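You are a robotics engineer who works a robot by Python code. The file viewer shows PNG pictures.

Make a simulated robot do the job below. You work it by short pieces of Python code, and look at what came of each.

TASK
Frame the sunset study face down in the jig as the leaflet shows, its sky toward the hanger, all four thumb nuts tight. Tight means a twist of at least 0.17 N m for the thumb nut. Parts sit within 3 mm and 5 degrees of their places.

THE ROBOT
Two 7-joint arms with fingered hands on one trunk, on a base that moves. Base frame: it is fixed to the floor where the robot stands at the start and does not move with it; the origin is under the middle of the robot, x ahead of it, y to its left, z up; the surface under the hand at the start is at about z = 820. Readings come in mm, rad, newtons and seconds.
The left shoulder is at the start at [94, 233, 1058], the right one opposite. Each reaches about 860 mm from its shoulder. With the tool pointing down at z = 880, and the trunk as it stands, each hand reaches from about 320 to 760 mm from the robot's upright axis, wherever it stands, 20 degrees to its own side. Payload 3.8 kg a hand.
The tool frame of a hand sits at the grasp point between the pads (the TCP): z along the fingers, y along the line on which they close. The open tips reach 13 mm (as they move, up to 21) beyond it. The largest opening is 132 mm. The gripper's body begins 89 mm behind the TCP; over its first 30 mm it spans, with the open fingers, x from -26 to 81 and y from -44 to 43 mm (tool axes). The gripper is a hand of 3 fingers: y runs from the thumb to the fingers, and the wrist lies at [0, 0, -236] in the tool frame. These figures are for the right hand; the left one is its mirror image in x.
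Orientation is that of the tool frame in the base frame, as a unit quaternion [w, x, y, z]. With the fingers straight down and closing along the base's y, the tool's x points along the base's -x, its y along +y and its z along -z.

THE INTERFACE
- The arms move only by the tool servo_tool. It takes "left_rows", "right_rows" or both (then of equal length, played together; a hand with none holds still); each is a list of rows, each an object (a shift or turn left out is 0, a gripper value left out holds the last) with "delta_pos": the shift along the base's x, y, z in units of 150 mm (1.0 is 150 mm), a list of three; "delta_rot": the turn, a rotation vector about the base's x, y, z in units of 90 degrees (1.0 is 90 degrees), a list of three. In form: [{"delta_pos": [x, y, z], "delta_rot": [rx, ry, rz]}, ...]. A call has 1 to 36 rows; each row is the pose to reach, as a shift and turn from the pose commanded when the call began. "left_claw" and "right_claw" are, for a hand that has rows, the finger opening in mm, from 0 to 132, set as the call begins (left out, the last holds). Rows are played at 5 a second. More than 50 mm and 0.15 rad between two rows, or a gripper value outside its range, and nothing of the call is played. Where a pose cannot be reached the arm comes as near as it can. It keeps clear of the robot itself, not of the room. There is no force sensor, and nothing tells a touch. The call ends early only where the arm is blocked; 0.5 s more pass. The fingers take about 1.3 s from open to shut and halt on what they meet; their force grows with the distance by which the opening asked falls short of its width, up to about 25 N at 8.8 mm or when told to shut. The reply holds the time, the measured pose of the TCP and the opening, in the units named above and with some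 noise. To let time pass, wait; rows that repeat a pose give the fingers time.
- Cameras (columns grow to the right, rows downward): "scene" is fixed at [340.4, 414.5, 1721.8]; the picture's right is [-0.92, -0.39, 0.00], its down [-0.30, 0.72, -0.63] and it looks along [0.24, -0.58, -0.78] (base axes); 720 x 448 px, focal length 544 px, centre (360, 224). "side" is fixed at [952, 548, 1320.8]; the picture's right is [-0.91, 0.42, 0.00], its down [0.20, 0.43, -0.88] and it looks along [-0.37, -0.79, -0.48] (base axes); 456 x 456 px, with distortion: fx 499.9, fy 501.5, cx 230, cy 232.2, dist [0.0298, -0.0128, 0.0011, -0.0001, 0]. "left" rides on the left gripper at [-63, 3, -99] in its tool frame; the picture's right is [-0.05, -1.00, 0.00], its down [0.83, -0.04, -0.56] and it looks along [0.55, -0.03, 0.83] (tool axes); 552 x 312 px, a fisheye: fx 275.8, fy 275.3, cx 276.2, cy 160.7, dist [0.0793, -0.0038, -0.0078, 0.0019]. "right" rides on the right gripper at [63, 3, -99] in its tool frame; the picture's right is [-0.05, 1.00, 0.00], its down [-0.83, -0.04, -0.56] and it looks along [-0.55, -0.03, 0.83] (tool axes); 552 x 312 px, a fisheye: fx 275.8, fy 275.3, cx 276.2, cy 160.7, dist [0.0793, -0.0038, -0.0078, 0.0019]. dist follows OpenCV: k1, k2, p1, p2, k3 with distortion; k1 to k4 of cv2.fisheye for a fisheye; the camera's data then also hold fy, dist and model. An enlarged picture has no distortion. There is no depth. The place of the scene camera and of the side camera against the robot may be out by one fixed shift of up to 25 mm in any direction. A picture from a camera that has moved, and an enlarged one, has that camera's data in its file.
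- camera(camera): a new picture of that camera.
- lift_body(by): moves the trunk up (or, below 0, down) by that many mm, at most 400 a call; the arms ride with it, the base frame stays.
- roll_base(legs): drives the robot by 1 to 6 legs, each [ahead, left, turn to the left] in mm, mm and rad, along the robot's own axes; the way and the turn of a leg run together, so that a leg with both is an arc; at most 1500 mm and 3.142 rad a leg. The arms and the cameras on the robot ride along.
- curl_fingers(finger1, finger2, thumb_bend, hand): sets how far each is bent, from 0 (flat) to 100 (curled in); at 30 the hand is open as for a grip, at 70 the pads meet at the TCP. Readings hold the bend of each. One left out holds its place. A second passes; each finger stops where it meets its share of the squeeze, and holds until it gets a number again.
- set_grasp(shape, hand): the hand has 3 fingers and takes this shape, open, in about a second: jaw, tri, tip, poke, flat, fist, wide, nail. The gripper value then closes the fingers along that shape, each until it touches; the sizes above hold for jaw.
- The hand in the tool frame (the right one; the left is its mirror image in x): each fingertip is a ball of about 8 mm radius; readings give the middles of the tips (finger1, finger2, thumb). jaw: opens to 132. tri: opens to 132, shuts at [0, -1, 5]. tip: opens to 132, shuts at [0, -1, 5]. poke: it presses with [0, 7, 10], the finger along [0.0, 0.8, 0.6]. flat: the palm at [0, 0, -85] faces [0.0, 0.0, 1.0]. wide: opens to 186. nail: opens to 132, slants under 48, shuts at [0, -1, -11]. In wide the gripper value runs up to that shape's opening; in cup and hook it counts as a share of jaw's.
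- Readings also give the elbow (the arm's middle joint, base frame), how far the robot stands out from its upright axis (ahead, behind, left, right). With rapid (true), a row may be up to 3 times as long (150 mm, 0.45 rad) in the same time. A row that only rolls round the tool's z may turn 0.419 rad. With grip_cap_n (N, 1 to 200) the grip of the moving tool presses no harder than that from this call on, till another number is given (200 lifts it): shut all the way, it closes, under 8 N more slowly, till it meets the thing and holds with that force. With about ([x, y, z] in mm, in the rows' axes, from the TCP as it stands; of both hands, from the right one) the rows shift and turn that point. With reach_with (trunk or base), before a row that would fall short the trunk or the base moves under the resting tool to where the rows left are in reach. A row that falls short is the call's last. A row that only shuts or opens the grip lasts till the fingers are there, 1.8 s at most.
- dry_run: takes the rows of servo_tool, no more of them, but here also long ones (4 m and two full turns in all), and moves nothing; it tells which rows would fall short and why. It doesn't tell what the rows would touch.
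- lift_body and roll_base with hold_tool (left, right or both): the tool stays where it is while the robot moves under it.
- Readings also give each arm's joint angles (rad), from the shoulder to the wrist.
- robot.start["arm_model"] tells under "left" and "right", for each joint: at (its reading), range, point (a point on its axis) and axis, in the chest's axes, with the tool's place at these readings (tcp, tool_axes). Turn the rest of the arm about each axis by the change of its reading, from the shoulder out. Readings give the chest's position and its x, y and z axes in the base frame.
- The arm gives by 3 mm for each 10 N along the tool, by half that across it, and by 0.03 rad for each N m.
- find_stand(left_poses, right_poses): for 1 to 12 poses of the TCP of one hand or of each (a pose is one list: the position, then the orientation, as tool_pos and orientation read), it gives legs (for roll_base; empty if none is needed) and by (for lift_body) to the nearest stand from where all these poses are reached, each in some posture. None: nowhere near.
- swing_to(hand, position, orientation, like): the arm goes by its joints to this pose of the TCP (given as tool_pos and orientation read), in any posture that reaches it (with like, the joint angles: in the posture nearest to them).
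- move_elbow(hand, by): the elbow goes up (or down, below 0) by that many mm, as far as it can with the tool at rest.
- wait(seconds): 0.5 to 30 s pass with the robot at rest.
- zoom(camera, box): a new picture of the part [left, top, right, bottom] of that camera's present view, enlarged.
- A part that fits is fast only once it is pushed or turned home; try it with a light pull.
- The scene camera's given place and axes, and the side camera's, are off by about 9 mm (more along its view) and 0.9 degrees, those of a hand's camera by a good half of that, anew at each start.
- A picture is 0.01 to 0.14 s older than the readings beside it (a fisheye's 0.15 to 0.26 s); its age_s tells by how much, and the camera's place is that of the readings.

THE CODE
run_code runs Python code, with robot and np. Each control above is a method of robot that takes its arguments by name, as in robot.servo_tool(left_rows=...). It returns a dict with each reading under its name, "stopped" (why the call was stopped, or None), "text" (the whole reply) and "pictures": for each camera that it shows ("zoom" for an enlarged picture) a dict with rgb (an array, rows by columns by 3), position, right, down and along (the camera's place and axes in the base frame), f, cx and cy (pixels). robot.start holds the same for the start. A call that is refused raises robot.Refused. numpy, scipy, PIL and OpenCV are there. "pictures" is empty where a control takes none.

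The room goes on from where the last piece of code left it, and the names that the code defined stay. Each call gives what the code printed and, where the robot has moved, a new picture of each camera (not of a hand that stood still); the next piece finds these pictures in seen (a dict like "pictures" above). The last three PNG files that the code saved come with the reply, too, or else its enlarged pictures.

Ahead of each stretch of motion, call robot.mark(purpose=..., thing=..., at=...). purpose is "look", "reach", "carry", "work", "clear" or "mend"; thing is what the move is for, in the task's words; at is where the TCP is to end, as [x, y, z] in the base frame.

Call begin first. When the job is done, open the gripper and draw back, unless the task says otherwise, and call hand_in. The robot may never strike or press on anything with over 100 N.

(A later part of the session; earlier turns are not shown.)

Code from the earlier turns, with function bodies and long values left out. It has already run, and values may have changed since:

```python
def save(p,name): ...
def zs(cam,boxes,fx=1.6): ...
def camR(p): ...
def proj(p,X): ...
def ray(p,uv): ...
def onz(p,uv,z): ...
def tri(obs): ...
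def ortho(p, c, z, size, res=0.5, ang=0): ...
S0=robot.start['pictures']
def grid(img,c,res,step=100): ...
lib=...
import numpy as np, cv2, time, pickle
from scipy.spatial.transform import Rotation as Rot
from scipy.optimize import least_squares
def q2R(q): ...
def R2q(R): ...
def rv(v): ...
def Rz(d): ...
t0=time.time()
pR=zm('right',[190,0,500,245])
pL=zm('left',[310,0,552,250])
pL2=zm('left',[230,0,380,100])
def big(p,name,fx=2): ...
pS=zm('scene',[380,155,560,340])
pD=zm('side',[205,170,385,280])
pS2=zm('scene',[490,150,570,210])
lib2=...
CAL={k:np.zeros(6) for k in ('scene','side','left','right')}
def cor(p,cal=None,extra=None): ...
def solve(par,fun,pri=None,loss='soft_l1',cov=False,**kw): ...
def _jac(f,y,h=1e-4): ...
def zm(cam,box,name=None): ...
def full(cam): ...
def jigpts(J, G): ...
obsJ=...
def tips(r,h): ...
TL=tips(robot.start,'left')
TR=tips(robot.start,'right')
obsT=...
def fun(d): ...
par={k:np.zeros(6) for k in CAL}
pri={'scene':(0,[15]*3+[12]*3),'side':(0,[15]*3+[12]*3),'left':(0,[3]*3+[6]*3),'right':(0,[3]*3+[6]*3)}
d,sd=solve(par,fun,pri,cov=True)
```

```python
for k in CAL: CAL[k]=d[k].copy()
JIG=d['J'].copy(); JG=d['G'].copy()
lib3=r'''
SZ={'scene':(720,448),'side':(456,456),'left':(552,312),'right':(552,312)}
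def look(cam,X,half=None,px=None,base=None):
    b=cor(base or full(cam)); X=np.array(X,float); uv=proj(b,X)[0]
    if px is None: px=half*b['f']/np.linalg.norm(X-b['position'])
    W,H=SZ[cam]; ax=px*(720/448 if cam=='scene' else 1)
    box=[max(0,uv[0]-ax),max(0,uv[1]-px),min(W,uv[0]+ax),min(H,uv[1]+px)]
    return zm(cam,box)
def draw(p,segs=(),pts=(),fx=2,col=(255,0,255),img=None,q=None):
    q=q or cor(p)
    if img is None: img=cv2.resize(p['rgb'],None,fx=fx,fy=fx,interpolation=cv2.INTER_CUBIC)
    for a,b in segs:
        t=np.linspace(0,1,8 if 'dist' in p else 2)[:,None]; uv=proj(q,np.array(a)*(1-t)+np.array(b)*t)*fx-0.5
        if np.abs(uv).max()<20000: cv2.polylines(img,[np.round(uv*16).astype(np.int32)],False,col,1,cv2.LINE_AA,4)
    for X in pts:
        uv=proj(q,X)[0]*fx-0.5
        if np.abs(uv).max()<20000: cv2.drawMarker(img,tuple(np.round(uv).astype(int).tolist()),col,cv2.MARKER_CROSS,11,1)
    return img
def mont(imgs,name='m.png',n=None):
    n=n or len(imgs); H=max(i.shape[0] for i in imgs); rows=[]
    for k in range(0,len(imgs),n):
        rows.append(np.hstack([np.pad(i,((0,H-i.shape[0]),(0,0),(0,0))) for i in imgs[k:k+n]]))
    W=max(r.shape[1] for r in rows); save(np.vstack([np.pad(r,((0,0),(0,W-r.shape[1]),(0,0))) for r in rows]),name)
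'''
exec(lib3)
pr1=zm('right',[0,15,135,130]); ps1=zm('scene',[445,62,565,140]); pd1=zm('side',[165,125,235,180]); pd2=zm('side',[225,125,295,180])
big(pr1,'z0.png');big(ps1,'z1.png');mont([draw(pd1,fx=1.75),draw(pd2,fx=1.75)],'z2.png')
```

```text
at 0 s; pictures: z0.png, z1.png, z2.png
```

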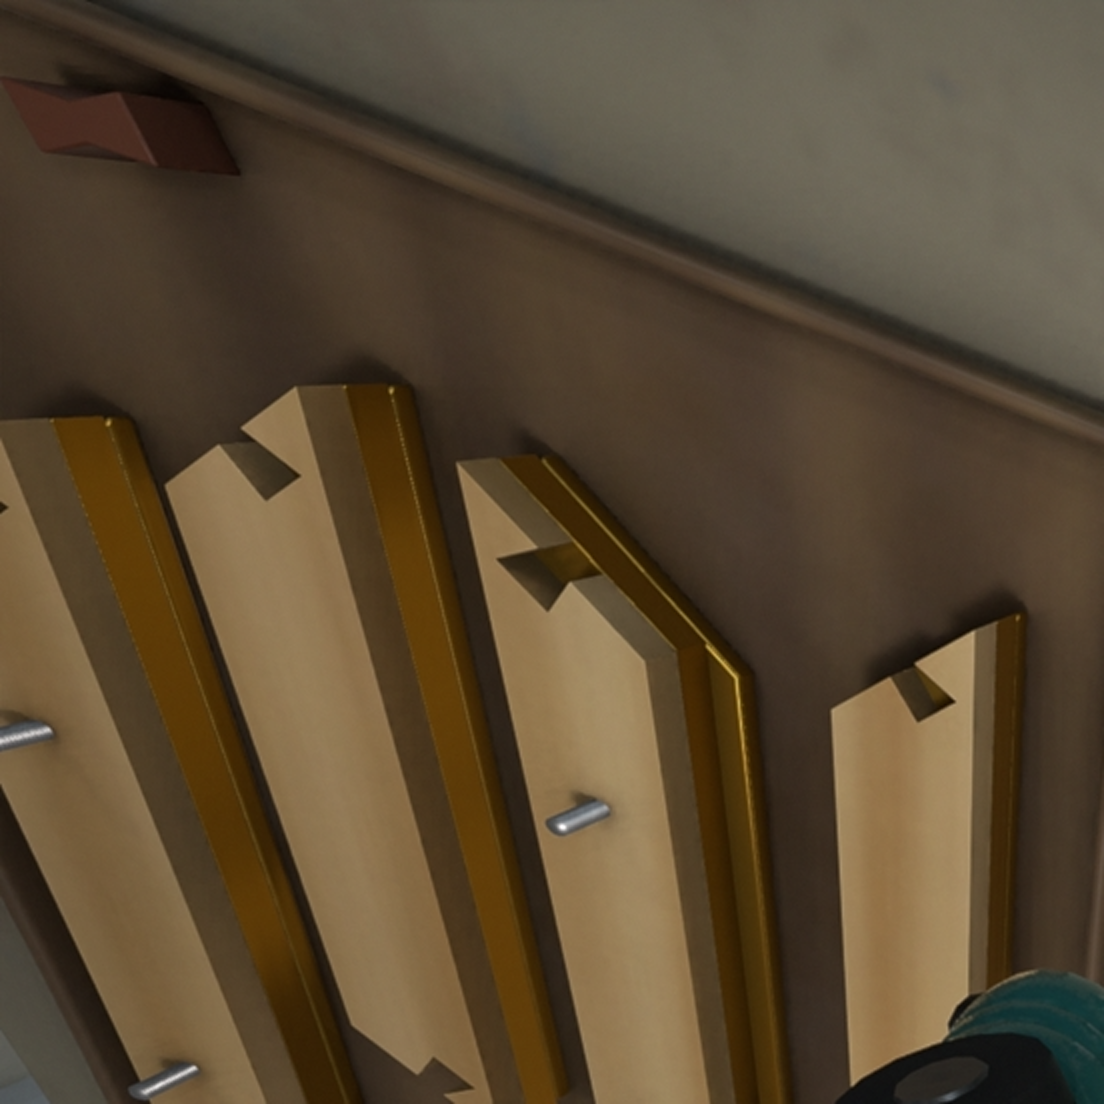

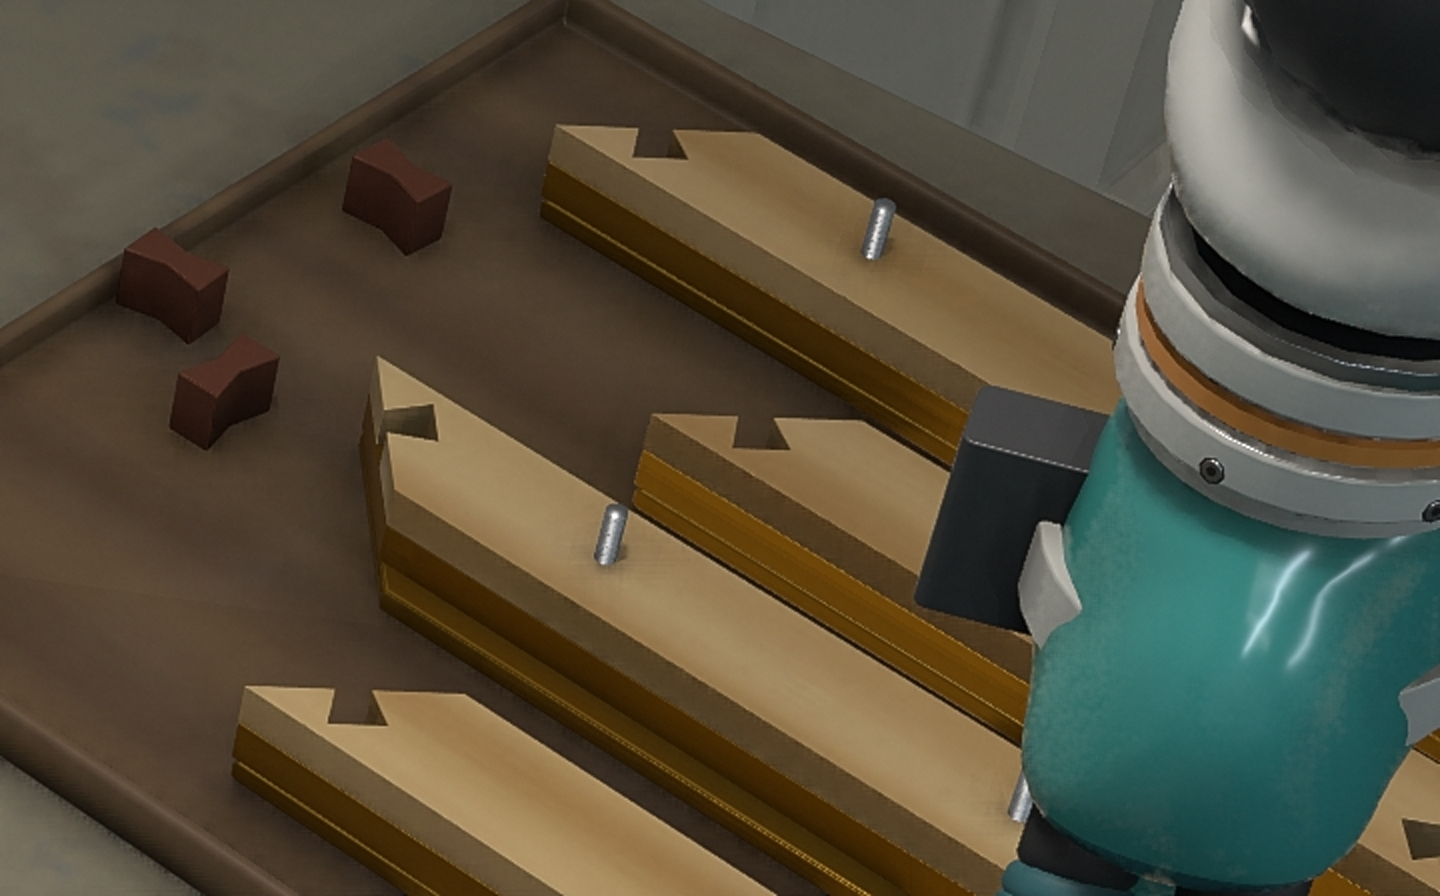

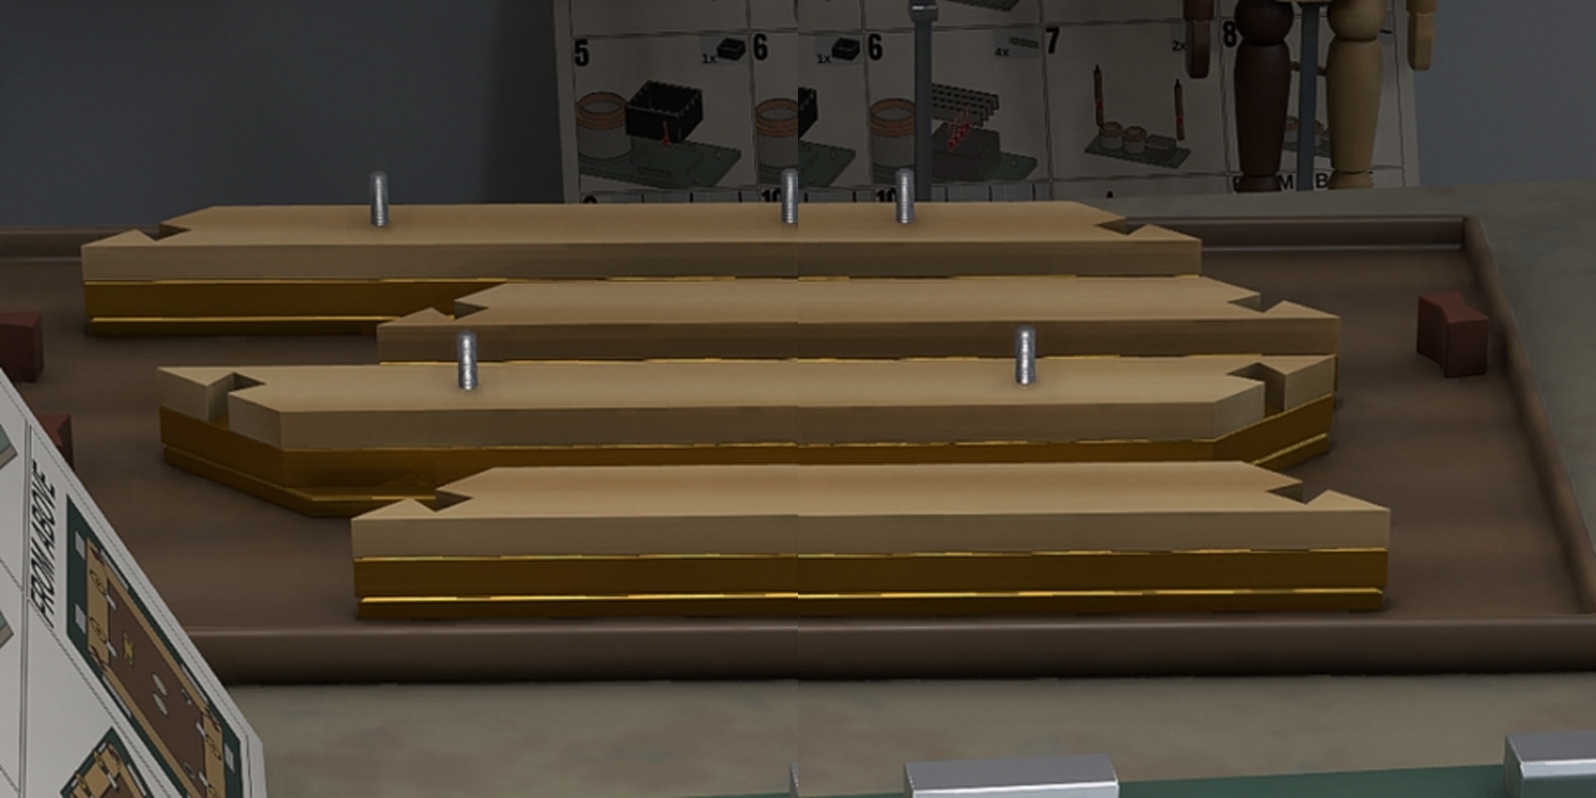

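```python
def railpts(L,g):
    # frame: origin = middle of outer top edge, x along, y inward, z up. suffix +/- = end
    W,H,s0,m,b,dn,sx,sy,sh,lip=g; P={}
    for e,s in (('+',1),('-',-1)):
        o=np.array([s*L,0,0.]); t=np.array([-s,1,0])/2**.5; n=np.array([-s,-1,0])/2**.5
        P['o'+e]=o;P['i'+e]=o+t*W*2**.5;P['mo'+e]=o+t*(s0-m);P['mi'+e]=o+t*(s0+m);P['bo'+e]=o+t*(s0-b)+n*dn;P['bi'+e]=o+t*(s0+b)+n*dn
        P['sb'+e]=np.array([s*sx,sy,0]);P['st'+e]=np.array([s*sx,sy,sh]);P['ob'+e]=o+[0,0,-H];P['lb'+e]=o+t*(W+lip)*2**.5+[0,0,-H]
    return P
def place(P,pose):
    R=Rz(pose[3]); return {k:R@v+pose[:3] for k,v in P.items()}
# A,C,D: inward = -y  -> yaw ~ 155, +x end = near ; B: inward=+y, yaw -25, + end = far
obsR=[(pr1,2,'A',{'o+':(975,631),'i+':(832,709),'mo+':(914,663),'bo+':(957,702),'bi+':(918,723),'mi+':(892,678)}),
(pr1,2,'B',{'o-':(456,462),'i-':(645,659),'mo-':(538,547),'bo-':(496,559),'bi-':(549,611),'mi-':(571,583),'st-':(557,826),'sb-':(600,809),'lb-':(752,676)}),
(pr1,2,'C',{'o+':(297,386),'i+':(166,484),'mo+':(241,429),'bo+':(301,475),'bi+':(266,500),'mi+':(220,445),'i-':(352,1025)}),
(pr1,2,'D',{'sb+':(44,731),'st-':(138,1089),'sb-':(189,1073)}),
(ps1,2,'D',{'o-':(556,125),'i-':(760,133),'mo-':(638,128),'bo-':(632,157),'bi-':(689,159),'mi-':(673,130),'st-':(884,204),'sb-':(872,255)}),
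(ps1,2,'C',{'o-':(652,414),'i-':(863,421),'mo-':(738,416),'bo-':(732,448),'bi-':(791,450),'mi-':(774,418)}),
(ps1,2,'B',{'o+':(377,356),'i+':(394,491),'mo+':(384,411),'bo+':(434,404),'bi+':(438,441),'mi+':(387,433),'st+':(616,509),'sb+':(605,559),'lb+':(380,606)}),
(ps1,2,'A',{'o-':(245,686),'i-':(464,694),'mo-':(334,689),'bo-':(328,722),'bi-':(388,725),'mi-':(372,690),'ob-':(232,775)}),
(pd1,1.75,'D',{'o-':(82,245),'i-':(214,207),'st-':(378,174)}),(pd2,1.75,'D',{'o+':(403,239),'i+':(281,201),'st+':(107,172)}),
(pd1,1.75,'C',{'o-':(377,325),'i-':(503,283)}),(pd2,1.75,'C',{'o+':(542,317),'i+':(416,277)}),
(pd1,1.75,'B',{'o+':(158,368),'i+':(280,411),'st+':(467,334)}),(pd2,1.75,'B',{'o-':(538,355),'i-':(417,401),'st-':(227,328)}),
(pd1,1.75,'A',{'o-':(352,519),'i-':(494,467),'ob-':(357,617)}),(pd2,1.75,'A',{'o+':(592,509),'i+':(448,462),'ob+':(586,609)})]
def railW(d,n): return place(railpts(d['LL'][0 if n in 'BD' else 1],d['g']),np.array([d[n][0],d[n][1],d['zr'][0],d[n][2]]))
def fun2(d):
    r=[fun(d)]; P={n:railW(d,n) for n in 'ABCD'}
    for p,s,n,o in obsR: r.append((proj(cor(p,d),[P[n][k] for k in o])*s-np.array(list(o.values()))).ravel()/1.5)
    return np.concatenate(r)
par=dict(d); par.update(A=[400,-560,155],B=[390,-650,-25],C=[350,-670,155],D=[370,-730,155],zr=[855],LL=[133,108],g=[28,28,21,4,6,12,55,12,16,7])
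d,sd=solve(par,fun2,pri,cov=True)
for k in d: print(k,d[k],sd[k])
r=fun2(d);print(np.sqrt(np.mean(r**2)),np.round(r[len(fun(d)):],1))
```

```text
scene [ 1.67 -2.7  -5.22 -5.47 -6.8  -8.54] [3.17 1.94 3.97 1.87 2.79 2.34]
side [ -0.96  -4.91 -10.78  -5.59  -1.85   7.53] [2.65 1.15 4.34 1.09 2.44 1.5 ]
left [ 0.67 -2.3  -3.65  0.01  6.4  -2.4 ] [1.45 1.01 1.72 2.23 2.85 2.79]
right [ 0.25  0.73  4.52 -1.55 -1.97  5.7 ] [1.45 1.1  1.27 1.94 1.84 2.36]
J [ 447.25 -272.13  836.73  -19.42] [0.83 1.16 1.09 0.16]
G [137.55 162.27  12.41 125.66  83.92  43.26 150.47  64.35  15.53] [0.56 0.65 0.29 0.5  0.36 0.26 0.59 0.29 0.5 ]
nut3 [558.33 -62.16 839.22] [1.21 1.27 1.22]
clip4 [534.7    1.43 829.33] [1.23 1.41 1.21]
A [ 411.73 -568.04  155.18] [1.24 1.85 0.19]
B [ 393.8  -675.48  -24.48] [1.47 2.23 0.18]
C [ 355.68 -689.91  155.21] [1.52 2.31 0.2 ]
D [ 380.01 -771.23  154.56] [1.72 2.62 0.22]
zr [850.31] [1.22]
LL [132.01 107.29] [0.53 0.44]
g [32.15 24.54 22.54  3.93  6.3  10.8  54.36 16.57 13.43  6.96] [0.17 0.26 0.16 0.1  0.1  0.13 0.26 0.22 0.18 0.3 ]
0.7894847138008395 [ 0.2  0.1  0.4 -0.1  1.1  0.4 -0.1 -0.2 -0.1 -0.4 -0.7 -0.6  0.8  0.3 -0.5  0.8 -0.   0.6  0.  -0.4 -0.6  0.7 -0.5 -0.7 -0.8  1.2  0.6 -0.5  0.6 -2.4 -0.2
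  0.9 -0.1  0.   0.5 -0.7  0.5  0.1 -0.2  0.5 -0.6 -0.2 -0.2  0.3 -0.1 -0.6 -0.3  3.5  1.2 -3.1  0.6 -0.1 -2.2 -0.1  0.4  0.1  0.3 -0.3 -0.6 -0.1  0.1 -0.3
  0.6  0.3 -0.5 -0.8  0.3 -0.3 -1.1 -0.1 -0.1  0.4  0.3 -0.1 -0.2 -0.1  0.  -0.1  0.3  0.3  0.4 -1.3  0.2 -0.6 -0.8  0.5 -0.1  0.4  0.2  0.   0.9  0.5  0.1
  0.2 -0.4  0.7  0.8 -0.1 -0.3 -0.1  0.8  0.1 -0.4  0.7 -0.   0.2  0.5  0.4 -2.  -0.5 -0.3  0.4  0.1 -0.5  0.5  0.4  0.6  0.3 -2.3  0.4  0.3  0.   0.5  0.2
  3.7 -0.4  0.9 -0.  -5.1 -0.2 -0.4 -0.3 -0.3 -0.1 -0.1  0.3 -0.4  0.  -0.   0.2  0.7  0.8 -0.5 -0.6 -0.   0.3 -1.  -0.2  0.1 -0.  -2.4 -0.5  1.4 -0.9]
at 0 s; pictures: none, as the robot has not moved
```

```python
for k in CAL: CAL[k]=d[k].copy()
JIG=d['J'].copy(); JG=d['G'].copy(); D0=dict(d)
c=cor(ps1)
keyobs={'k1':[(237,336),(280,357),(216,398),(178,377)],'k2':[(157,227),(229,269),(199,294),(125,251)],'k3':[(384,140),(452,187),(419,211),(353,163)]}
for k,o in keyobs.items():
    P=np.array([onz(c,np.array(u)/2,843.5) for u in o]); print(k,P.mean(0),np.linalg.norm(P-np.roll(P,1,0),axis=1), P[:,:2].tolist())
print('key height',[ (z,onz(c,np.array((216,398))/2,z)[:2]) for z in (842,844,846)], onz(c,np.array((207,449))/2,826.3))
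for z in (60,120,200): print('feet',onz(cor(pR),(240,9),z),onz(cor(pR),(325,4),z))
pa=zm('scene',[135,180,245,290]); pb=zm('scene',[205,185,300,285]); 
big(pa,'z0.png');big(pb,'z1.png')
pc=zm('side',[90,215,220,345]); pd_=zm('side',[95,300,225,430]); mont([draw(pc,fx=1.75),draw(pd_,fx=1.75)],'z2.png')
```

```text
k1 [ 544.84 -722.02  843.5 ] [20.68 11.45 21.43 10.56] [[546.1114308563755, -733.346099114854], [535.1650447749321, -729.9995437688106], [544.1086198928376, -710.5228996430346], [553.9933588180894, -714.2250556167164]]
k2 [ 566.35 -754.22  843.5 ] [12.02 21.15 11.92 21.61] [[574.1734519707803, -764.0096569920611], [554.6944642303635, -755.7622164646718], [558.2936293144346, -744.3949977542532], [578.2442685674622, -752.7028551807014]]
k3 [ 528.22 -804.75  843.5 ] [11.96 22.03 12.48 21.93] [[535.6161239687551, -815.9015997217778], [516.4674547787663, -805.0148514459954], [520.9962566434128, -793.3869983084592], [539.7866682971742, -804.6882806445917]]
key height [(842, array([ 544.46, -712.43])), (844, array([ 543.99, -709.89])), (846, array([ 543.53, -707.34]))] [ 544.76 -714.35  826.3 ]
feet [ 117.13 -109.65   60.  ] [119.44  67.56  60.  ]
feet [ 125.48 -123.02  120.  ] [127.66  44.21 120.  ]
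feet [ 136.61 -140.84  200.  ] [138.62  13.06 200.  ]
at 0 s; pictures: z0.png, z1.png, z2.png
```

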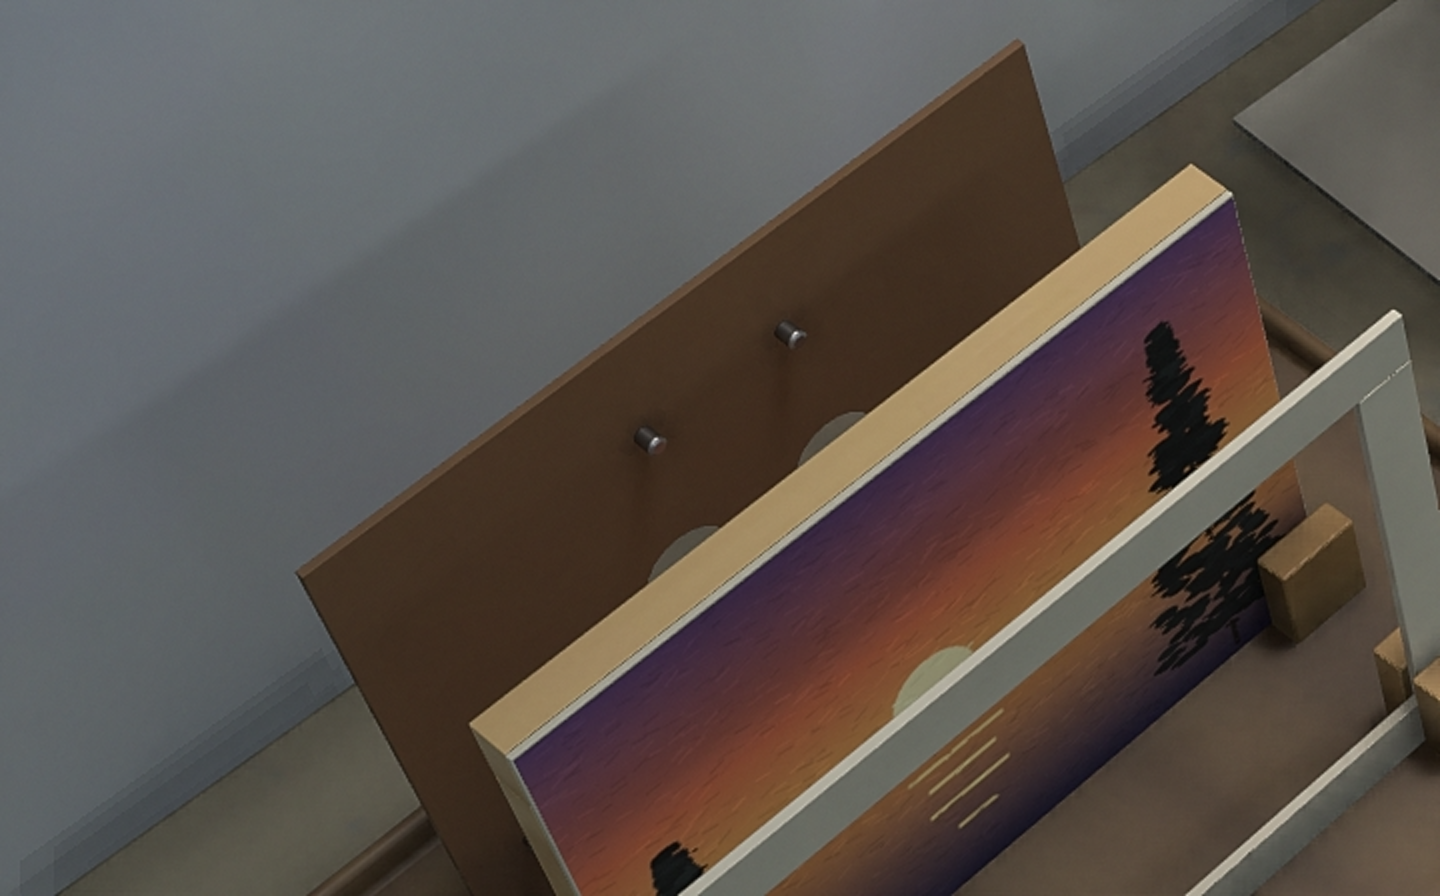

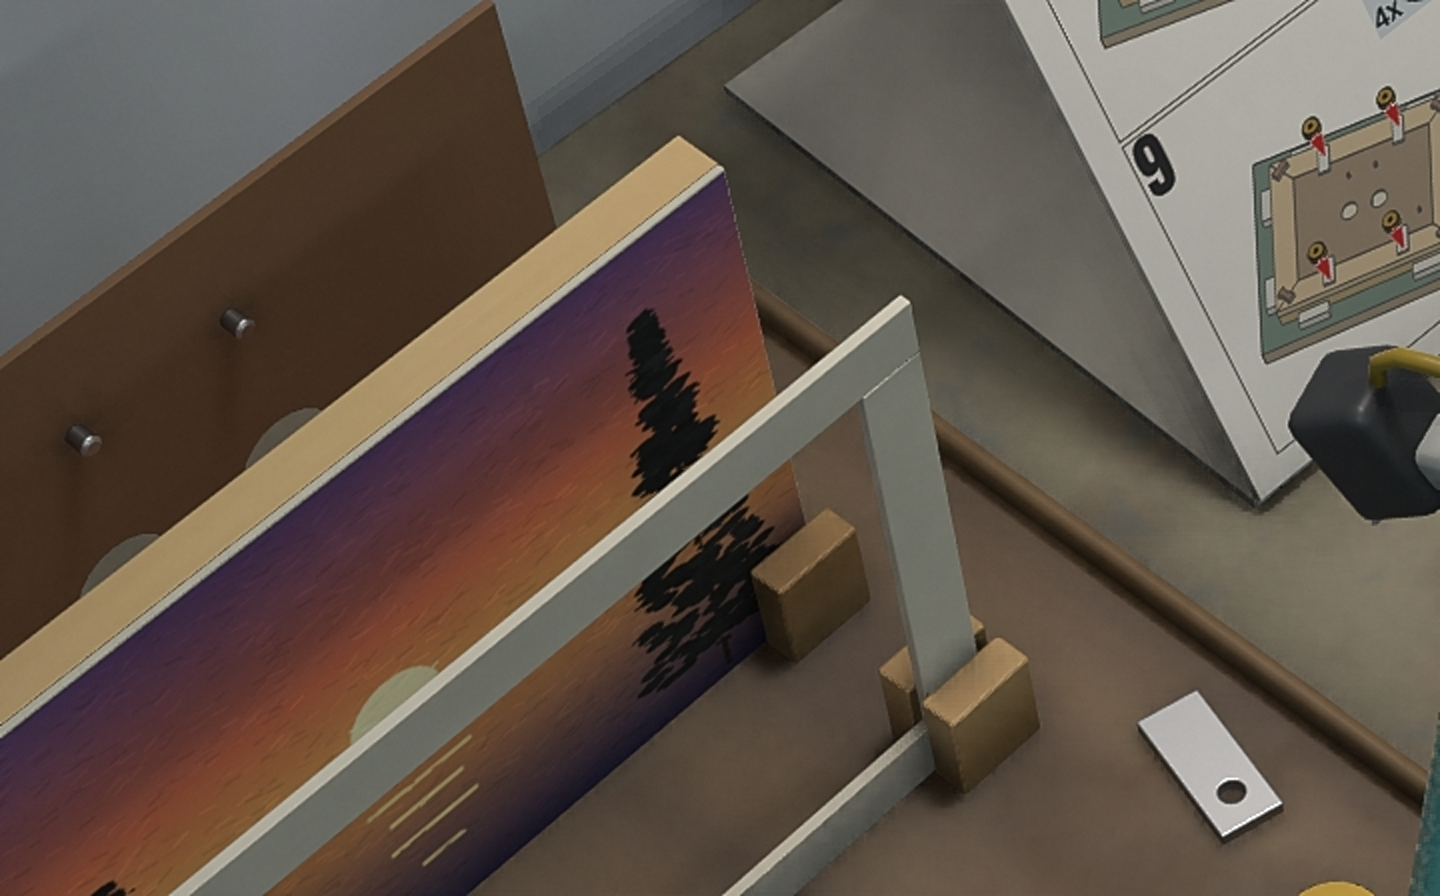

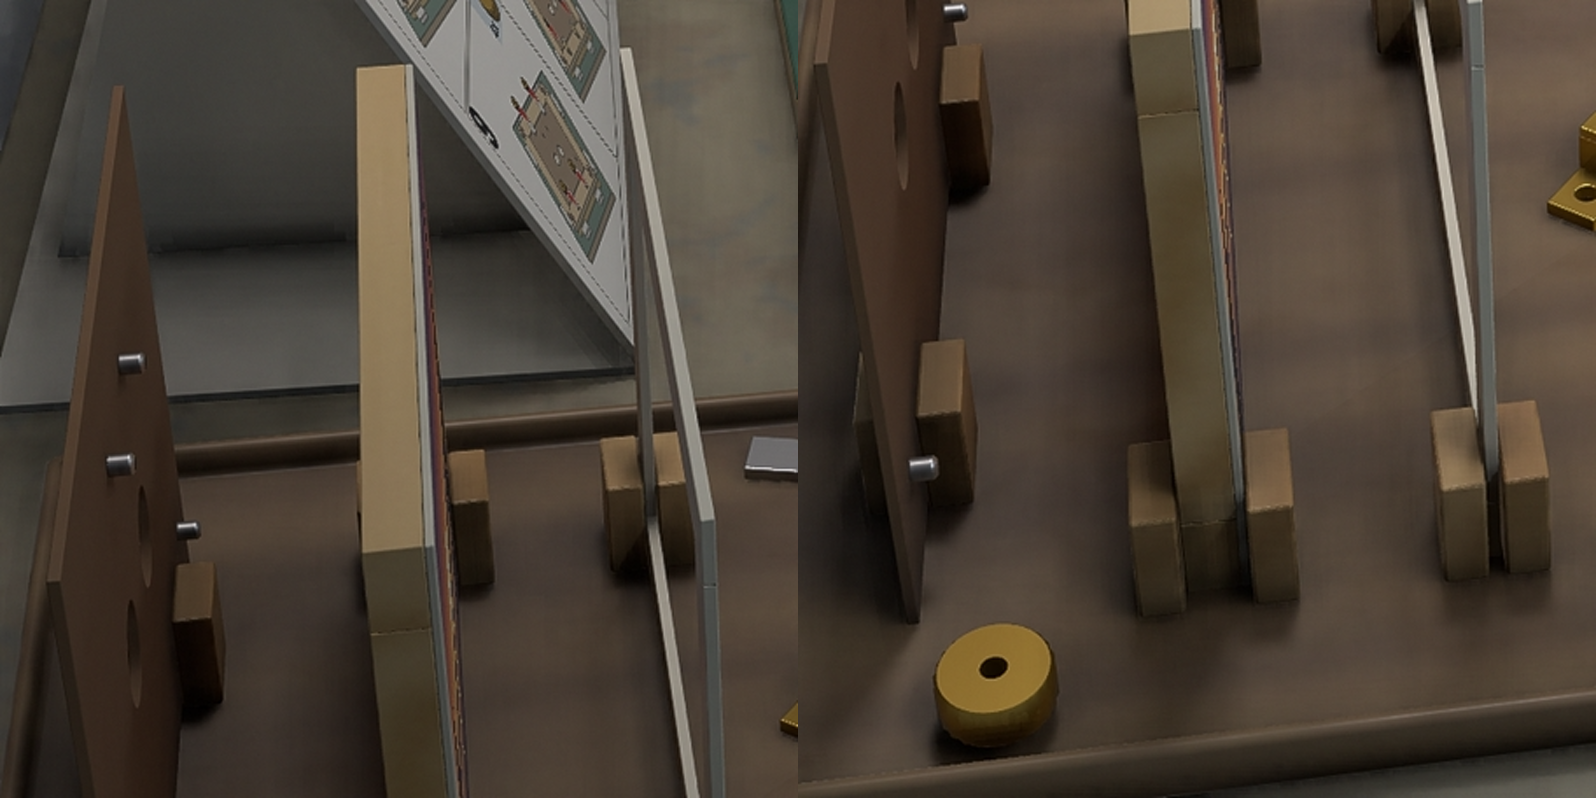

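```python
obsF={'bbLb':[(pa,2,(297,572)),(pc,1.75,(48,583))],'bbLf':[(pa,2,(303,577)),(pc,1.75,(60,582))],'bbRb':[(pa,2,(1019,40)),(pc,1.75,(113,86))],'bbRf':[(pa,2,(1025,44)),(pc,1.75,(122,86))],
'cvLb':[(pa,2,(470,723)),(pc,1.75,(362,552))],'cvLf':[(pa,2,(514,761)),(pc,1.75,(434,546))],'cvRb':[(pa,2,(1191,164)),(pc,1.75,(357,67))],'cvRf':[(pa,2,(1233,193)),(pc,1.75,(413,65))],
'mtRb':[(pa,2,(1394,310)),(pc,1.75,(621,49))],'mtRf':[(pa,2,(1401,314)),(pc,1.75,(632,48))],'pinL':[(pa,2,(656,445)),(pc,1.75,(133,464))],'pinR':[(pa,2,(795,339)),(pc,1.75,(143,363))]}
for k,o in obsF.items():
    X,e=tri([(cor(p),np.array(u)/s) for p,s,u in o]); print(k,X,np.round(e,1))
def J2W(u,v,z=0): return Rz(JIG[3])@np.array([u,v,z])+np.array([JIG[0],JIG[1],0])
def W2J(X): 
    return Rz(-JIG[3])@(np.array(X,float)-np.array([JIG[0],JIG[1],0]))
for n,a,b in (('TL',(247,110),(90,141)),('TR',(396,19),(117,80)),('BL',(315,240),(193,270)),('BR',(437,140),(188,180))):
    X,e=tri([(cor(S0['scene']),a),(cor(S0['side']),b)]); print(n,X,np.round(e,1),W2J(X))
print(W2J([0,0,0]))
def Rdown(yaw):  # tool pointing down, closing axis y at base-yaw 90+yaw
    return Rz(yaw)@np.diag([-1.,1,-1])
P=lambda X,R:[float(x) for x in X]+R2q(R)
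poses=[P([373,-786,845],Rdown(-25)),P([528,-805,845],Rdown(-25)),P([566,-754,845],Rdown(-25)),P([215,-665,845],Rdown(-25)),P(J2W(91,0,850),Rdown(70)),P(J2W(-91,0,850),Rdown(70)),P(J2W(0,116,850),Rdown(160)),P(J2W(91,116,860),Rdown(25)),P(J2W(-91,116,860),Rdown(-65))]
print(robot.find_stand(right_poses=poses))
```

```text
bbLb [899.22  69.04 973.62] [0.7 0.7]
bbLf [897.15  69.68 973.66] [0.8 0.8]
bbRb [ 842.01 -120.52  973.25] [0.3 0.3]
bbRf [ 840.03 -119.97  973.14] [0.4 0.4]
cvLb [843.13  85.95 973.76] [0.6 0.6]
cvLf [829.91  89.63 973.18] [0.4 0.4]
cvRb [ 785.8  -102.98  973.81] [0.4 0.4]
cvRf [772.84 -99.39 973.26] [0.7 0.7]
mtRb [723.57 -84.31 973.24] [0.4 0.4]
mtRf [721.19 -83.41 973.61] [0.7 0.7]
pinL [869.19  -3.94 944.75] [0.9 0.9]
pinR [857.82 -41.56 944.86] [0.9 0.9]
TL [ 835.1  -217.15 1079.76] [1. 1.] [ 347.52  180.8  1079.76]
TR [ 694.01 -603.47 1083.16] [0.6 0.6] [ 342.88 -230.46 1083.16]
BL [ 692.18 -167.63  826.89] [2.6 2.6] [196.26 179.98 826.89]
BR [ 554.64 -548.76  832.54] [3.1 3.1] [ 193.25 -225.19  832.54]
[-512.28  107.96    0.  ]
{'stopped': None, 'text': 'legs: [[-75.0, -375.0, 0.0], [0.0, 0.0, 1.047]]\nby: 0.0', 'legs': [[-75.0, -375.0, 0.0], [0.0, 0.0, 1.047]], 'by': 0.0, 'pictures': {}}
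at 0 s; pictures: scene, side
```

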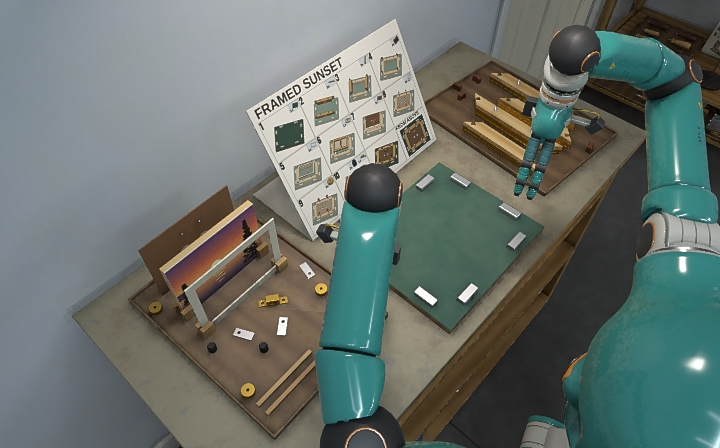

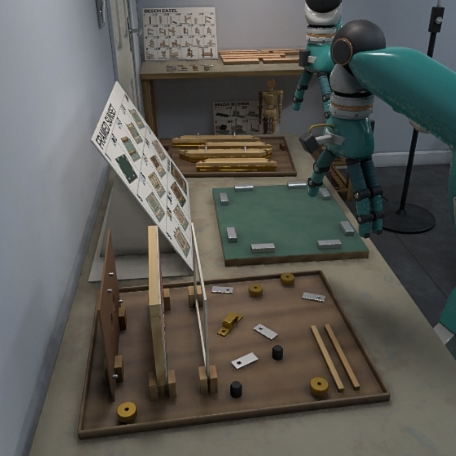

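```python
lib4=r'''
AM=robot.start['arm_model']
def fk(h,q):
    m=AM[h]; R=np.eye(3); t=np.zeros(3); ax=[];pt=[]
    for i in range(7):
        a=np.array(m['axis'][i]); a=a/np.linalg.norm(a); p=np.array(m['point'][i])
        ax.append(R@a); pt.append(R@p+t)
        Ri=rv(a*(q[i]-m['at'][i])); t=t+R@(p-Ri@p); R=R@Ri
    return R@np.array(m['tcp'])+t, R@np.array(m['tool_axes']).T, np.array(ax), np.array(pt)
def ik(h,X,R,q0,cp,cR,it=60,w=0.3):
    m=AM[h]; lo,hi=np.array(m['range']).T; q=np.array(q0,float); Xc=cR.T@(np.array(X)-cp); Rc=cR.T@R
    for _ in range(it):
        t,Rr,ax,pt=fk(h,q); e=np.r_[(Xc-t)/300,Rot.from_matrix(Rc@Rr.T).as_rotvec()]
        J=np.vstack([np.cross(ax,t-pt).T/300,ax.T]); Ji=J.T@np.linalg.inv(J@J.T+1e-3*np.eye(6))
        g=-(np.exp(-(hi-q)/0.15)-np.exp(-(q-lo)/0.15))*w
        dq=Ji@e+(np.eye(7)-np.linalg.pinv(J)@J)@g
        q=np.clip(q+dq*min(1,0.3/max(1e-9,np.abs(dq).max())),lo,hi)
    t,Rr,ax,pt=fk(h,q); err=np.linalg.norm(Xc-t)+300*np.linalg.norm(Rot.from_matrix(Rc@Rr.T).as_rotvec())
    return q,err,np.minimum(hi-q,q-lo).min(),cR@pt[3]+cp
def chest(x,y,hd,cp0=(46.7,0,1048.4),pitch=0.5074):
    R=Rz(hd); return R@np.array(cp0)+[x,y,0],R@rv([0,pitch,0])
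def Rdown(yaw): return Rz(yaw)@np.diag([-1.,1,-1])
'''
exec(lib4)
tg=[('D',[373,-786,845],-25),('Dup',[373,-786,920],-25),('k3',[528,-805,845],-30),('k2',[566,-754,845],-22),('k1',[545,-722,845],68),('k4',[215,-665,845],40),('far',J2W(91,0,855),70.6),('near',J2W(-91,0,855),70.6),('nearup',J2W(-91,0,930),70.6),('L',J2W(0,116,855),-19.4),('R',J2W(0,-116,855),160.6),('FL',J2W(91,116,870),25),('NL',J2W(-91,116,870),115),('NR',J2W(-91,-116,870),25),('FR',J2W(91,-116,870),115)]
q0=robot.start['right_joint angles']
for (u,v,hd) in [(-480,-100,-19.4),(-460,-150,-19.4),(-480,-200,0),(-470,-250,0),(-500,-250,15)]:
    b=J2W(u,v); cp,cR=chest(b[0],b[1],hd); print((u,v,hd),b[:2])
    for n,X,yw in tg:
        qq=np.array(q0); qq[6]=2.48-np.radians(yw-hd)-0.3
        q,e,m,el=ik('right',X,Rdown(yw),qq,cp,cR,it=30); print('  ',n,round(e,1),round(m,2),q[[3,5,6]],end=';')
    print()
```

```text
(-480, -100, -19.4) [ -38.7  -206.86]
   D 0.0 0.09 [1.14 1.3  1.87];   Dup 0.0 0.09 [1.08 1.48 1.85];   k3 449.7 0.0 [0.03 1.72 1.49];   k2 499.5 0.0 [0.22 1.5  1.61];   k1 390.1 0.0 [0.5  1.45 0.2 ];   k4 0.0 0.35 [2.16 1.2  1.27];   far 528.7 0.0 [1.38 1.28 1.28];   near 408.6 0.0 [1.89 1.17 1.7 ];   nearup 381.1 0.0 [1.8  1.27 1.59];   L 605.2 0.0 [1.6 1.  3. ];   R 271.3 0.0 [ 1.7   1.31 -0.25];   FL 688.3 0.0 [1.35 1.21 2.21];   NL 582.2 0.0 [1.78 1.08 0.98];   NR 209.7 0.0 [1.99 1.29 2.35];   FR 359.7 0.0 [1.38 1.37 0.31];
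(-460, -150, -19.4) [ -36.46 -260.67]
   D 0.0 0.11 [1.35 1.27 2.06];   Dup 0.0 0.12 [1.3  1.45 2.04];   k3 383.8 0.0 [0.4  1.47 1.8 ];   k2 422.2 0.0 [0.52 1.44 1.82];   k1 353.6 0.0 [0.71 1.42 0.37];   k4 0.0 0.24 [2.27 1.15 1.46];   far 582.2 0.0 [1.43 1.24 1.39];   near 481.5 0.0 [1.89 1.1  1.79];   nearup 452.5 0.0 [1.8  1.2  1.65];   L 660.1 0.0 [1.64 0.89 3.  ];   R 337.2 0.0 [ 1.74  1.28 -0.12];   FL 743.2 0.0 [1.39 1.16 2.31];   NL 651.7 0.0 [1.78 1.   1.04];   NR 287.7 0.0 [1.99 1.23 2.47];   FR 409.6 0.0 [1.44 1.33 0.43];
(-480, -200, 0) [ -71.94 -301.18]
   D 0.0 0.49 [1.74 1.51 2.33];   Dup 0.0 0.47 [1.67 1.54 2.26];   k3 14.3 0.0 [0.64 1.4  1.9 ];   k2 142.9 0.0 [0.52 1.44 1.81];   k1 41.6 0.0 [0.83 1.38 0.44];   k4 0.0 0.04 [2.47 1.59 1.71];   far 426.3 0.0 [1.28 1.34 1.38];   near 362.3 0.0 [1.8  1.24 1.89];   nearup 339.2 0.0 [1.71 1.34 1.79];   L 529.3 0.0 [1.45 1.05 3.  ];   R 166.5 0.0 [ 1.74  1.33 -0.02];   FL 614.1 0.0 [1.16 1.32 2.27];   NL 548.5 0.0 [1.61 1.2  1.12];   NR 152.4 0.0 [2.   1.3  2.62];   FR 218.9 0.0 [1.4  1.39 0.49];
(-470, -250, 0) [ -79.13 -351.66]
   D 0.0 0.42 [1.85 1.58 2.5 ];   Dup 0.0 0.43 [1.74 1.4  2.35];   k3 8.7 0.0 [0.81 1.37 2.07];   k2 145.4 0.0 [0.66 1.42 1.97];   k1 75.3 0.0 [0.91 1.38 0.57];   k4 8.4 0.0 [2.51 1.5  1.92];   far 503.0 0.0 [1.26 1.32 1.45];   near 446.2 0.0 [1.74 1.21 1.92];   nearup 423.0 0.0 [1.66 1.3  1.82];   L 598.8 0.0 [1.43 0.99 3.  ];   R 255.8 0.0 [1.68 1.32 0.05];   FL 687.6 0.0 [1.15 1.28 2.33];   NL 628.2 0.0 [1.57 1.16 1.15];   NR 243.2 0.0 [1.93 1.28 2.67];   FR 300.7 0.0 [1.37 1.38 0.57];
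(-500, -250, 15) [-107.43 -341.68]
   D 0.0 0.38 [1.82 1.63 2.41];   Dup 0.0 0.26 [1.76 1.74 2.39];   k3 0.0 0.35 [1.14 1.66 2.21];   k2 0.0 0.31 [1.06 1.69 2.13];   k1 0.0 0.33 [1.26 1.68 0.72];   k4 31.3 0.0 [2.51 1.6  1.79];   far 300.1 0.0 [1.15 1.39 1.35];   near 256.0 0.0 [1.71 1.32 1.91];   nearup 238.3 0.0 [1.64 1.43 1.85];   L 436.8 0.0 [1.26 1.17 3.  ];   R 23.5 0.0 [1.76 1.32 0.05];   FL 516.1 0.0 [0.95 1.4  2.19];   NL 457.1 0.0 [1.45 1.31 1.1 ];   NR 37.7 0.0 [2.01 1.3  2.71];   FR 56.9 0.0 [1.41 1.39 0.54];
at 0 s; pictures: none, as the robot has not moved
```

```python
lib5=r'''
def ik(h,X,R,q0,cp,cR,multi=0):
    m=AM[h]; lo,hi=np.array(m['range']).T; Xc=cR.T@(np.array(X)-cp); Rc=cR.T@R
    def f(q):
        t,Rr,ax,pt=fk(h,q); e=np.r_[(t-Xc),300*Rot.from_matrix(Rr@Rc.T).as_rotvec()]
        return np.r_[e,1.0*np.exp(-(hi-q)/0.3),1.0*np.exp(-(q-lo)/0.3)]
    def Jf(q):
        t,Rr,ax,pt=fk(h,q)
        return np.vstack([np.cross(ax,t-pt).T,300*ax.T,np.diag(np.exp(-(hi-q)/0.3)/0.3),np.diag(-np.exp(-(q-lo)/0.3)/0.3)])
    best=None; rng=np.random.default_rng(0)
    for k in range(multi+1):
        s=least_squares(f,np.clip(q0 if k==0 else lo+(hi-lo)*rng.uniform(.15,.85,7),lo+1e-3,hi-1e-3),Jf,bounds=(lo,hi),max_nfev=60)
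        if best is None or s.cost<best.cost: best=s
    q=best.x; return q,np.linalg.norm(best.fun[:6]),np.minimum(hi-q,q-lo).min(),cR@fk(h,q)[3][3]+cp
'''
exec(lib5)
for (u,v,hd) in [(-480,-100,-19.4),(-460,-150,-19.4),(-480,-200,0),(-470,-250,0),(-500,-250,15)]:
    b=J2W(u,v); cp,cR=chest(b[0],b[1],hd); print((u,v,hd),b[:2])
    for n,X,yw in tg:
        qq=np.array([1.5,0.8,0.8,1.5,-1.,1.5,0]); qq[6]=np.clip(1.8-np.radians(yw-hd),-2.8,2.8)
        q,e,m,el=ik('right',X,Rdown(yw),qq,cp,cR,multi=1); print('  ',n,round(e,1),round(m,2),q[[3,5,6]],end=';')
    print()
```

```text
(-480, -100, -19.4) [ -38.7  -206.86]
   D 0.0 0.62 [1.37 1.39 2.  ];   Dup 0.0 0.48 [1.31 1.53 1.97];   k3 25.7 0.16 [0.19 1.56 1.64];   k2 32.2 0.16 [0.19 1.54 1.59];   k1 6.5 0.16 [0.19 1.57 0.05];   k4 0.0 0.29 [2.22 1.48 1.36];   far 0.0 0.58 [0.91 1.43 1.04];   near 0.0 0.63 [1.74 1.37 1.72];   nearup 0.0 0.52 [1.68 1.48 1.67];   L 0.0 0.43 [ 0.81 -1.43 -0.33];   R 0.0 0.65 [ 1.74  1.36 -0.18];   FL 27.0 0.16 [0.19 1.55 1.64];   NL 0.0 0.52 [1.24 1.44 0.82];   NR 0.0 0.45 [2.06 1.33 2.46];   FR 0.0 0.61 [1.32 1.4  0.29];
(-460, -150, -19.4) [ -36.46 -260.67]
   D 0.0 0.63 [1.55 1.38 2.18];   Dup 0.0 0.49 [1.5  1.52 2.15];   k3 3.1 0.16 [0.19 1.55 1.69];   k2 13.2 0.16 [0.19 1.58 1.67];   k1 0.0 0.54 [0.62 1.47 0.32];   k4 0.0 0.16 [2.35 1.55 1.58];   far 0.0 0.56 [0.76 1.45 1.05];   near 0.0 0.61 [1.61 1.39 1.75];   nearup 0.0 0.5 [1.56 1.49 1.71];   L 0.0 0.15 [ 0.38 -1.54 -0.45];   R 0.0 0.64 [ 1.7   1.36 -0.09];   FL 43.8 0.16 [0.19 1.52 1.72];   NL 0.0 0.34 [1.01 1.46 0.78];   NR 0.0 0.45 [2.   1.3  2.55];   FR 0.0 0.6 [1.29 1.41 0.38];
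(-480, -200, 0) [ -71.94 -301.18]
   D 0.0 0.63 [1.8  1.38 2.3 ];   Dup 0.0 0.52 [1.67 1.48 2.24];   k3 0.0 0.59 [0.99 1.42 2.08];   k2 0.0 0.58 [0.87 1.43 1.99];   k1 0.0 0.6 [1.13 1.41 0.59];   k4 0.0 0.05 [2.46 1.49 1.69];   far 0.0 0.61 [1.08 1.4  1.28];   near 0.0 0.64 [1.72 1.36 1.91];   nearup 0.0 0.53 [1.67 1.47 1.86];   L 0.0 0.54 [ 0.78 -1.46 -0.18];   R 0.0 0.62 [1.86 1.38 0.09];   FL 20.7 0.16 [0.19 1.57 1.78];   NL 0.0 0.58 [1.14 1.43 0.93];   NR 0.0 0.3 [2.12 1.2  2.7 ];   FR 0.0 0.61 [1.52 1.39 0.56];
(-470, -250, 0) [ -79.13 -351.66]
   D 0.0 0.54 [1.89 1.38 2.46];   Dup 0.0 0.42 [1.84 1.59 2.45];   k3 0.0 0.6 [1.11 1.4  2.23];   k2 0.0 0.59 [0.96 1.42 2.12];   k1 0.0 0.61 [1.18 1.4  0.71];   k4 0.0 0.01 [2.51 1.41 1.9 ];   far 0.0 0.57 [0.83 1.43 1.22];   near 0.0 0.63 [1.53 1.38 1.88];   nearup 0.0 0.52 [1.47 1.49 1.83];   L 8.5 0.16 [0.19 1.57 2.73];   R 0.0 0.65 [1.74 1.36 0.12];   FL 47.2 0.16 [0.19 1.52 1.84];   NL 0.0 0.42 [0.78 1.48 0.8 ];   NR 0.0 0.3 [1.98 1.16 2.71];   FR 0.0 0.61 [1.4  1.4  0.59];
(-500, -250, 15) [-107.43 -341.68]
   D 0.0 0.46 [1.81 1.55 2.4 ];   Dup 0.0 0.31 [1.84 1.49 2.29];   k3 0.0 0.6 [1.16 1.41 2.17];   k2 0.0 0.59 [1.07 1.42 2.09];   k1 0.0 0.6 [1.28 1.4  0.68];   k4 10.7 0.0 [2.51 1.34 1.72];   far 0.0 0.61 [1.19 1.39 1.37];   near 0.0 0.65 [1.77 1.36 1.98];   nearup 0.0 0.54 [1.72 1.47 1.93];   L 0.0 0.14 [0.89 1.22 2.86];   R 0.0 0.52 [1.94 1.49 0.19];   FL 10.0 0.16 [0.19 1.6  1.81];   NL 0.0 0.59 [1.2  1.41 0.99];   NR 0.0 0.22 [2.17 1.18 2.78];   FR 0.0 0.6 [1.61 1.4  0.65];
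at 0 s; pictures: none, as the robot has not moved
```

```python
res=[]
sub=[t for t in tg if t[0] in ('k2','k3','k4','L','FL','NR')]
for u in (-490,-465,-440):
  for v in (-100,-140,-180,-220):
    for hd in (-10,0,10,20):
        b=J2W(u,v); cp,cR=chest(b[0],b[1],hd); ms=[]
        for n,X,yw in sub:
            qq=np.array([1.5,0.8,0.8,1.5,-1.,1.5,0]); qq[6]=np.clip(1.8-np.radians(yw-hd),-2.8,2.8)
            q,e,m,el=ik('right',X,Rdown(yw),qq,cp,cR); ms.append(m-e/50)
        res.append((min(ms),u,v,hd,np.round(ms,2).tolist(),np.round(b[:2]).tolist()))
for r in sorted(res,reverse=True)[:14]: print(r)
```

```text
(np.float64(0.21100006999934984), -465, -100, -10, [0.43, 0.44, 0.21, 0.21, 0.52, 0.25], [-25.0, -212.0])
(np.float64(0.16239473870563717), -490, -100, 0, [0.36, 0.44, 0.2, 0.17, 0.57, 0.16], [-48.0, -204.0])
(np.float64(0.14096520821234415), -490, -140, 0, [0.36, 0.43, 0.14, 0.19, 0.51, 0.26], [-61.0, -241.0])
(np.float64(0.1290767862871936), -440, -100, -10, [0.46, 0.54, 0.13, 0.18, 0.55, 0.18], [-1.0, -220.0])
(np.float64(0.09232349868714902), -465, -100, 0, [0.37, 0.39, 0.12, 0.15, 0.59, 0.09], [-25.0, -212.0])
(np.float64(0.0774469798680751), -440, -140, -10, [0.47, 0.47, 0.08, 0.18, 0.35, 0.28], [-14.0, -258.0])
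(np.float64(0.06858049305553557), -490, -140, 10, [0.43, 0.38, 0.07, 0.11, 0.59, 0.1], [-61.0, -241.0])
(np.float64(0.05828820570242354), -465, -140, 0, [0.42, 0.4, 0.06, 0.16, 0.55, 0.19], [-38.0, -250.0])
(np.float64(0.027140292989432567), -440, -100, 0, [0.37, 0.37, 0.04, 0.13, 0.6, 0.03], [-1.0, -220.0])
(np.float64(0.015056965990249414), -490, -100, 10, [0.41, 0.41, 0.14, 0.09, 0.6, 0.02], [-48.0, -204.0])
(np.float64(0.01478542858987648), -465, -180, 0, [0.38, 0.42, 0.01, 0.18, 0.14, 0.26], [-51.0, -287.0])
(np.float64(0.011068837827912523), -490, -180, 10, [0.48, 0.37, 0.01, 0.13, 0.55, 0.2], [-75.0, -279.0])
(np.float64(-0.0005872122362624599), -490, -100, 20, [0.55, 0.54, 0.13, -0.0, 0.48, 0.0], [-48.0, -204.0])
(np.float64(-0.019188329687071563), -465, -140, 10, [0.47, 0.38, -0.02, 0.09, 0.6, 0.04], [-38.0, -250.0])
at 0 s; pictures: none, as the robot has not moved
```

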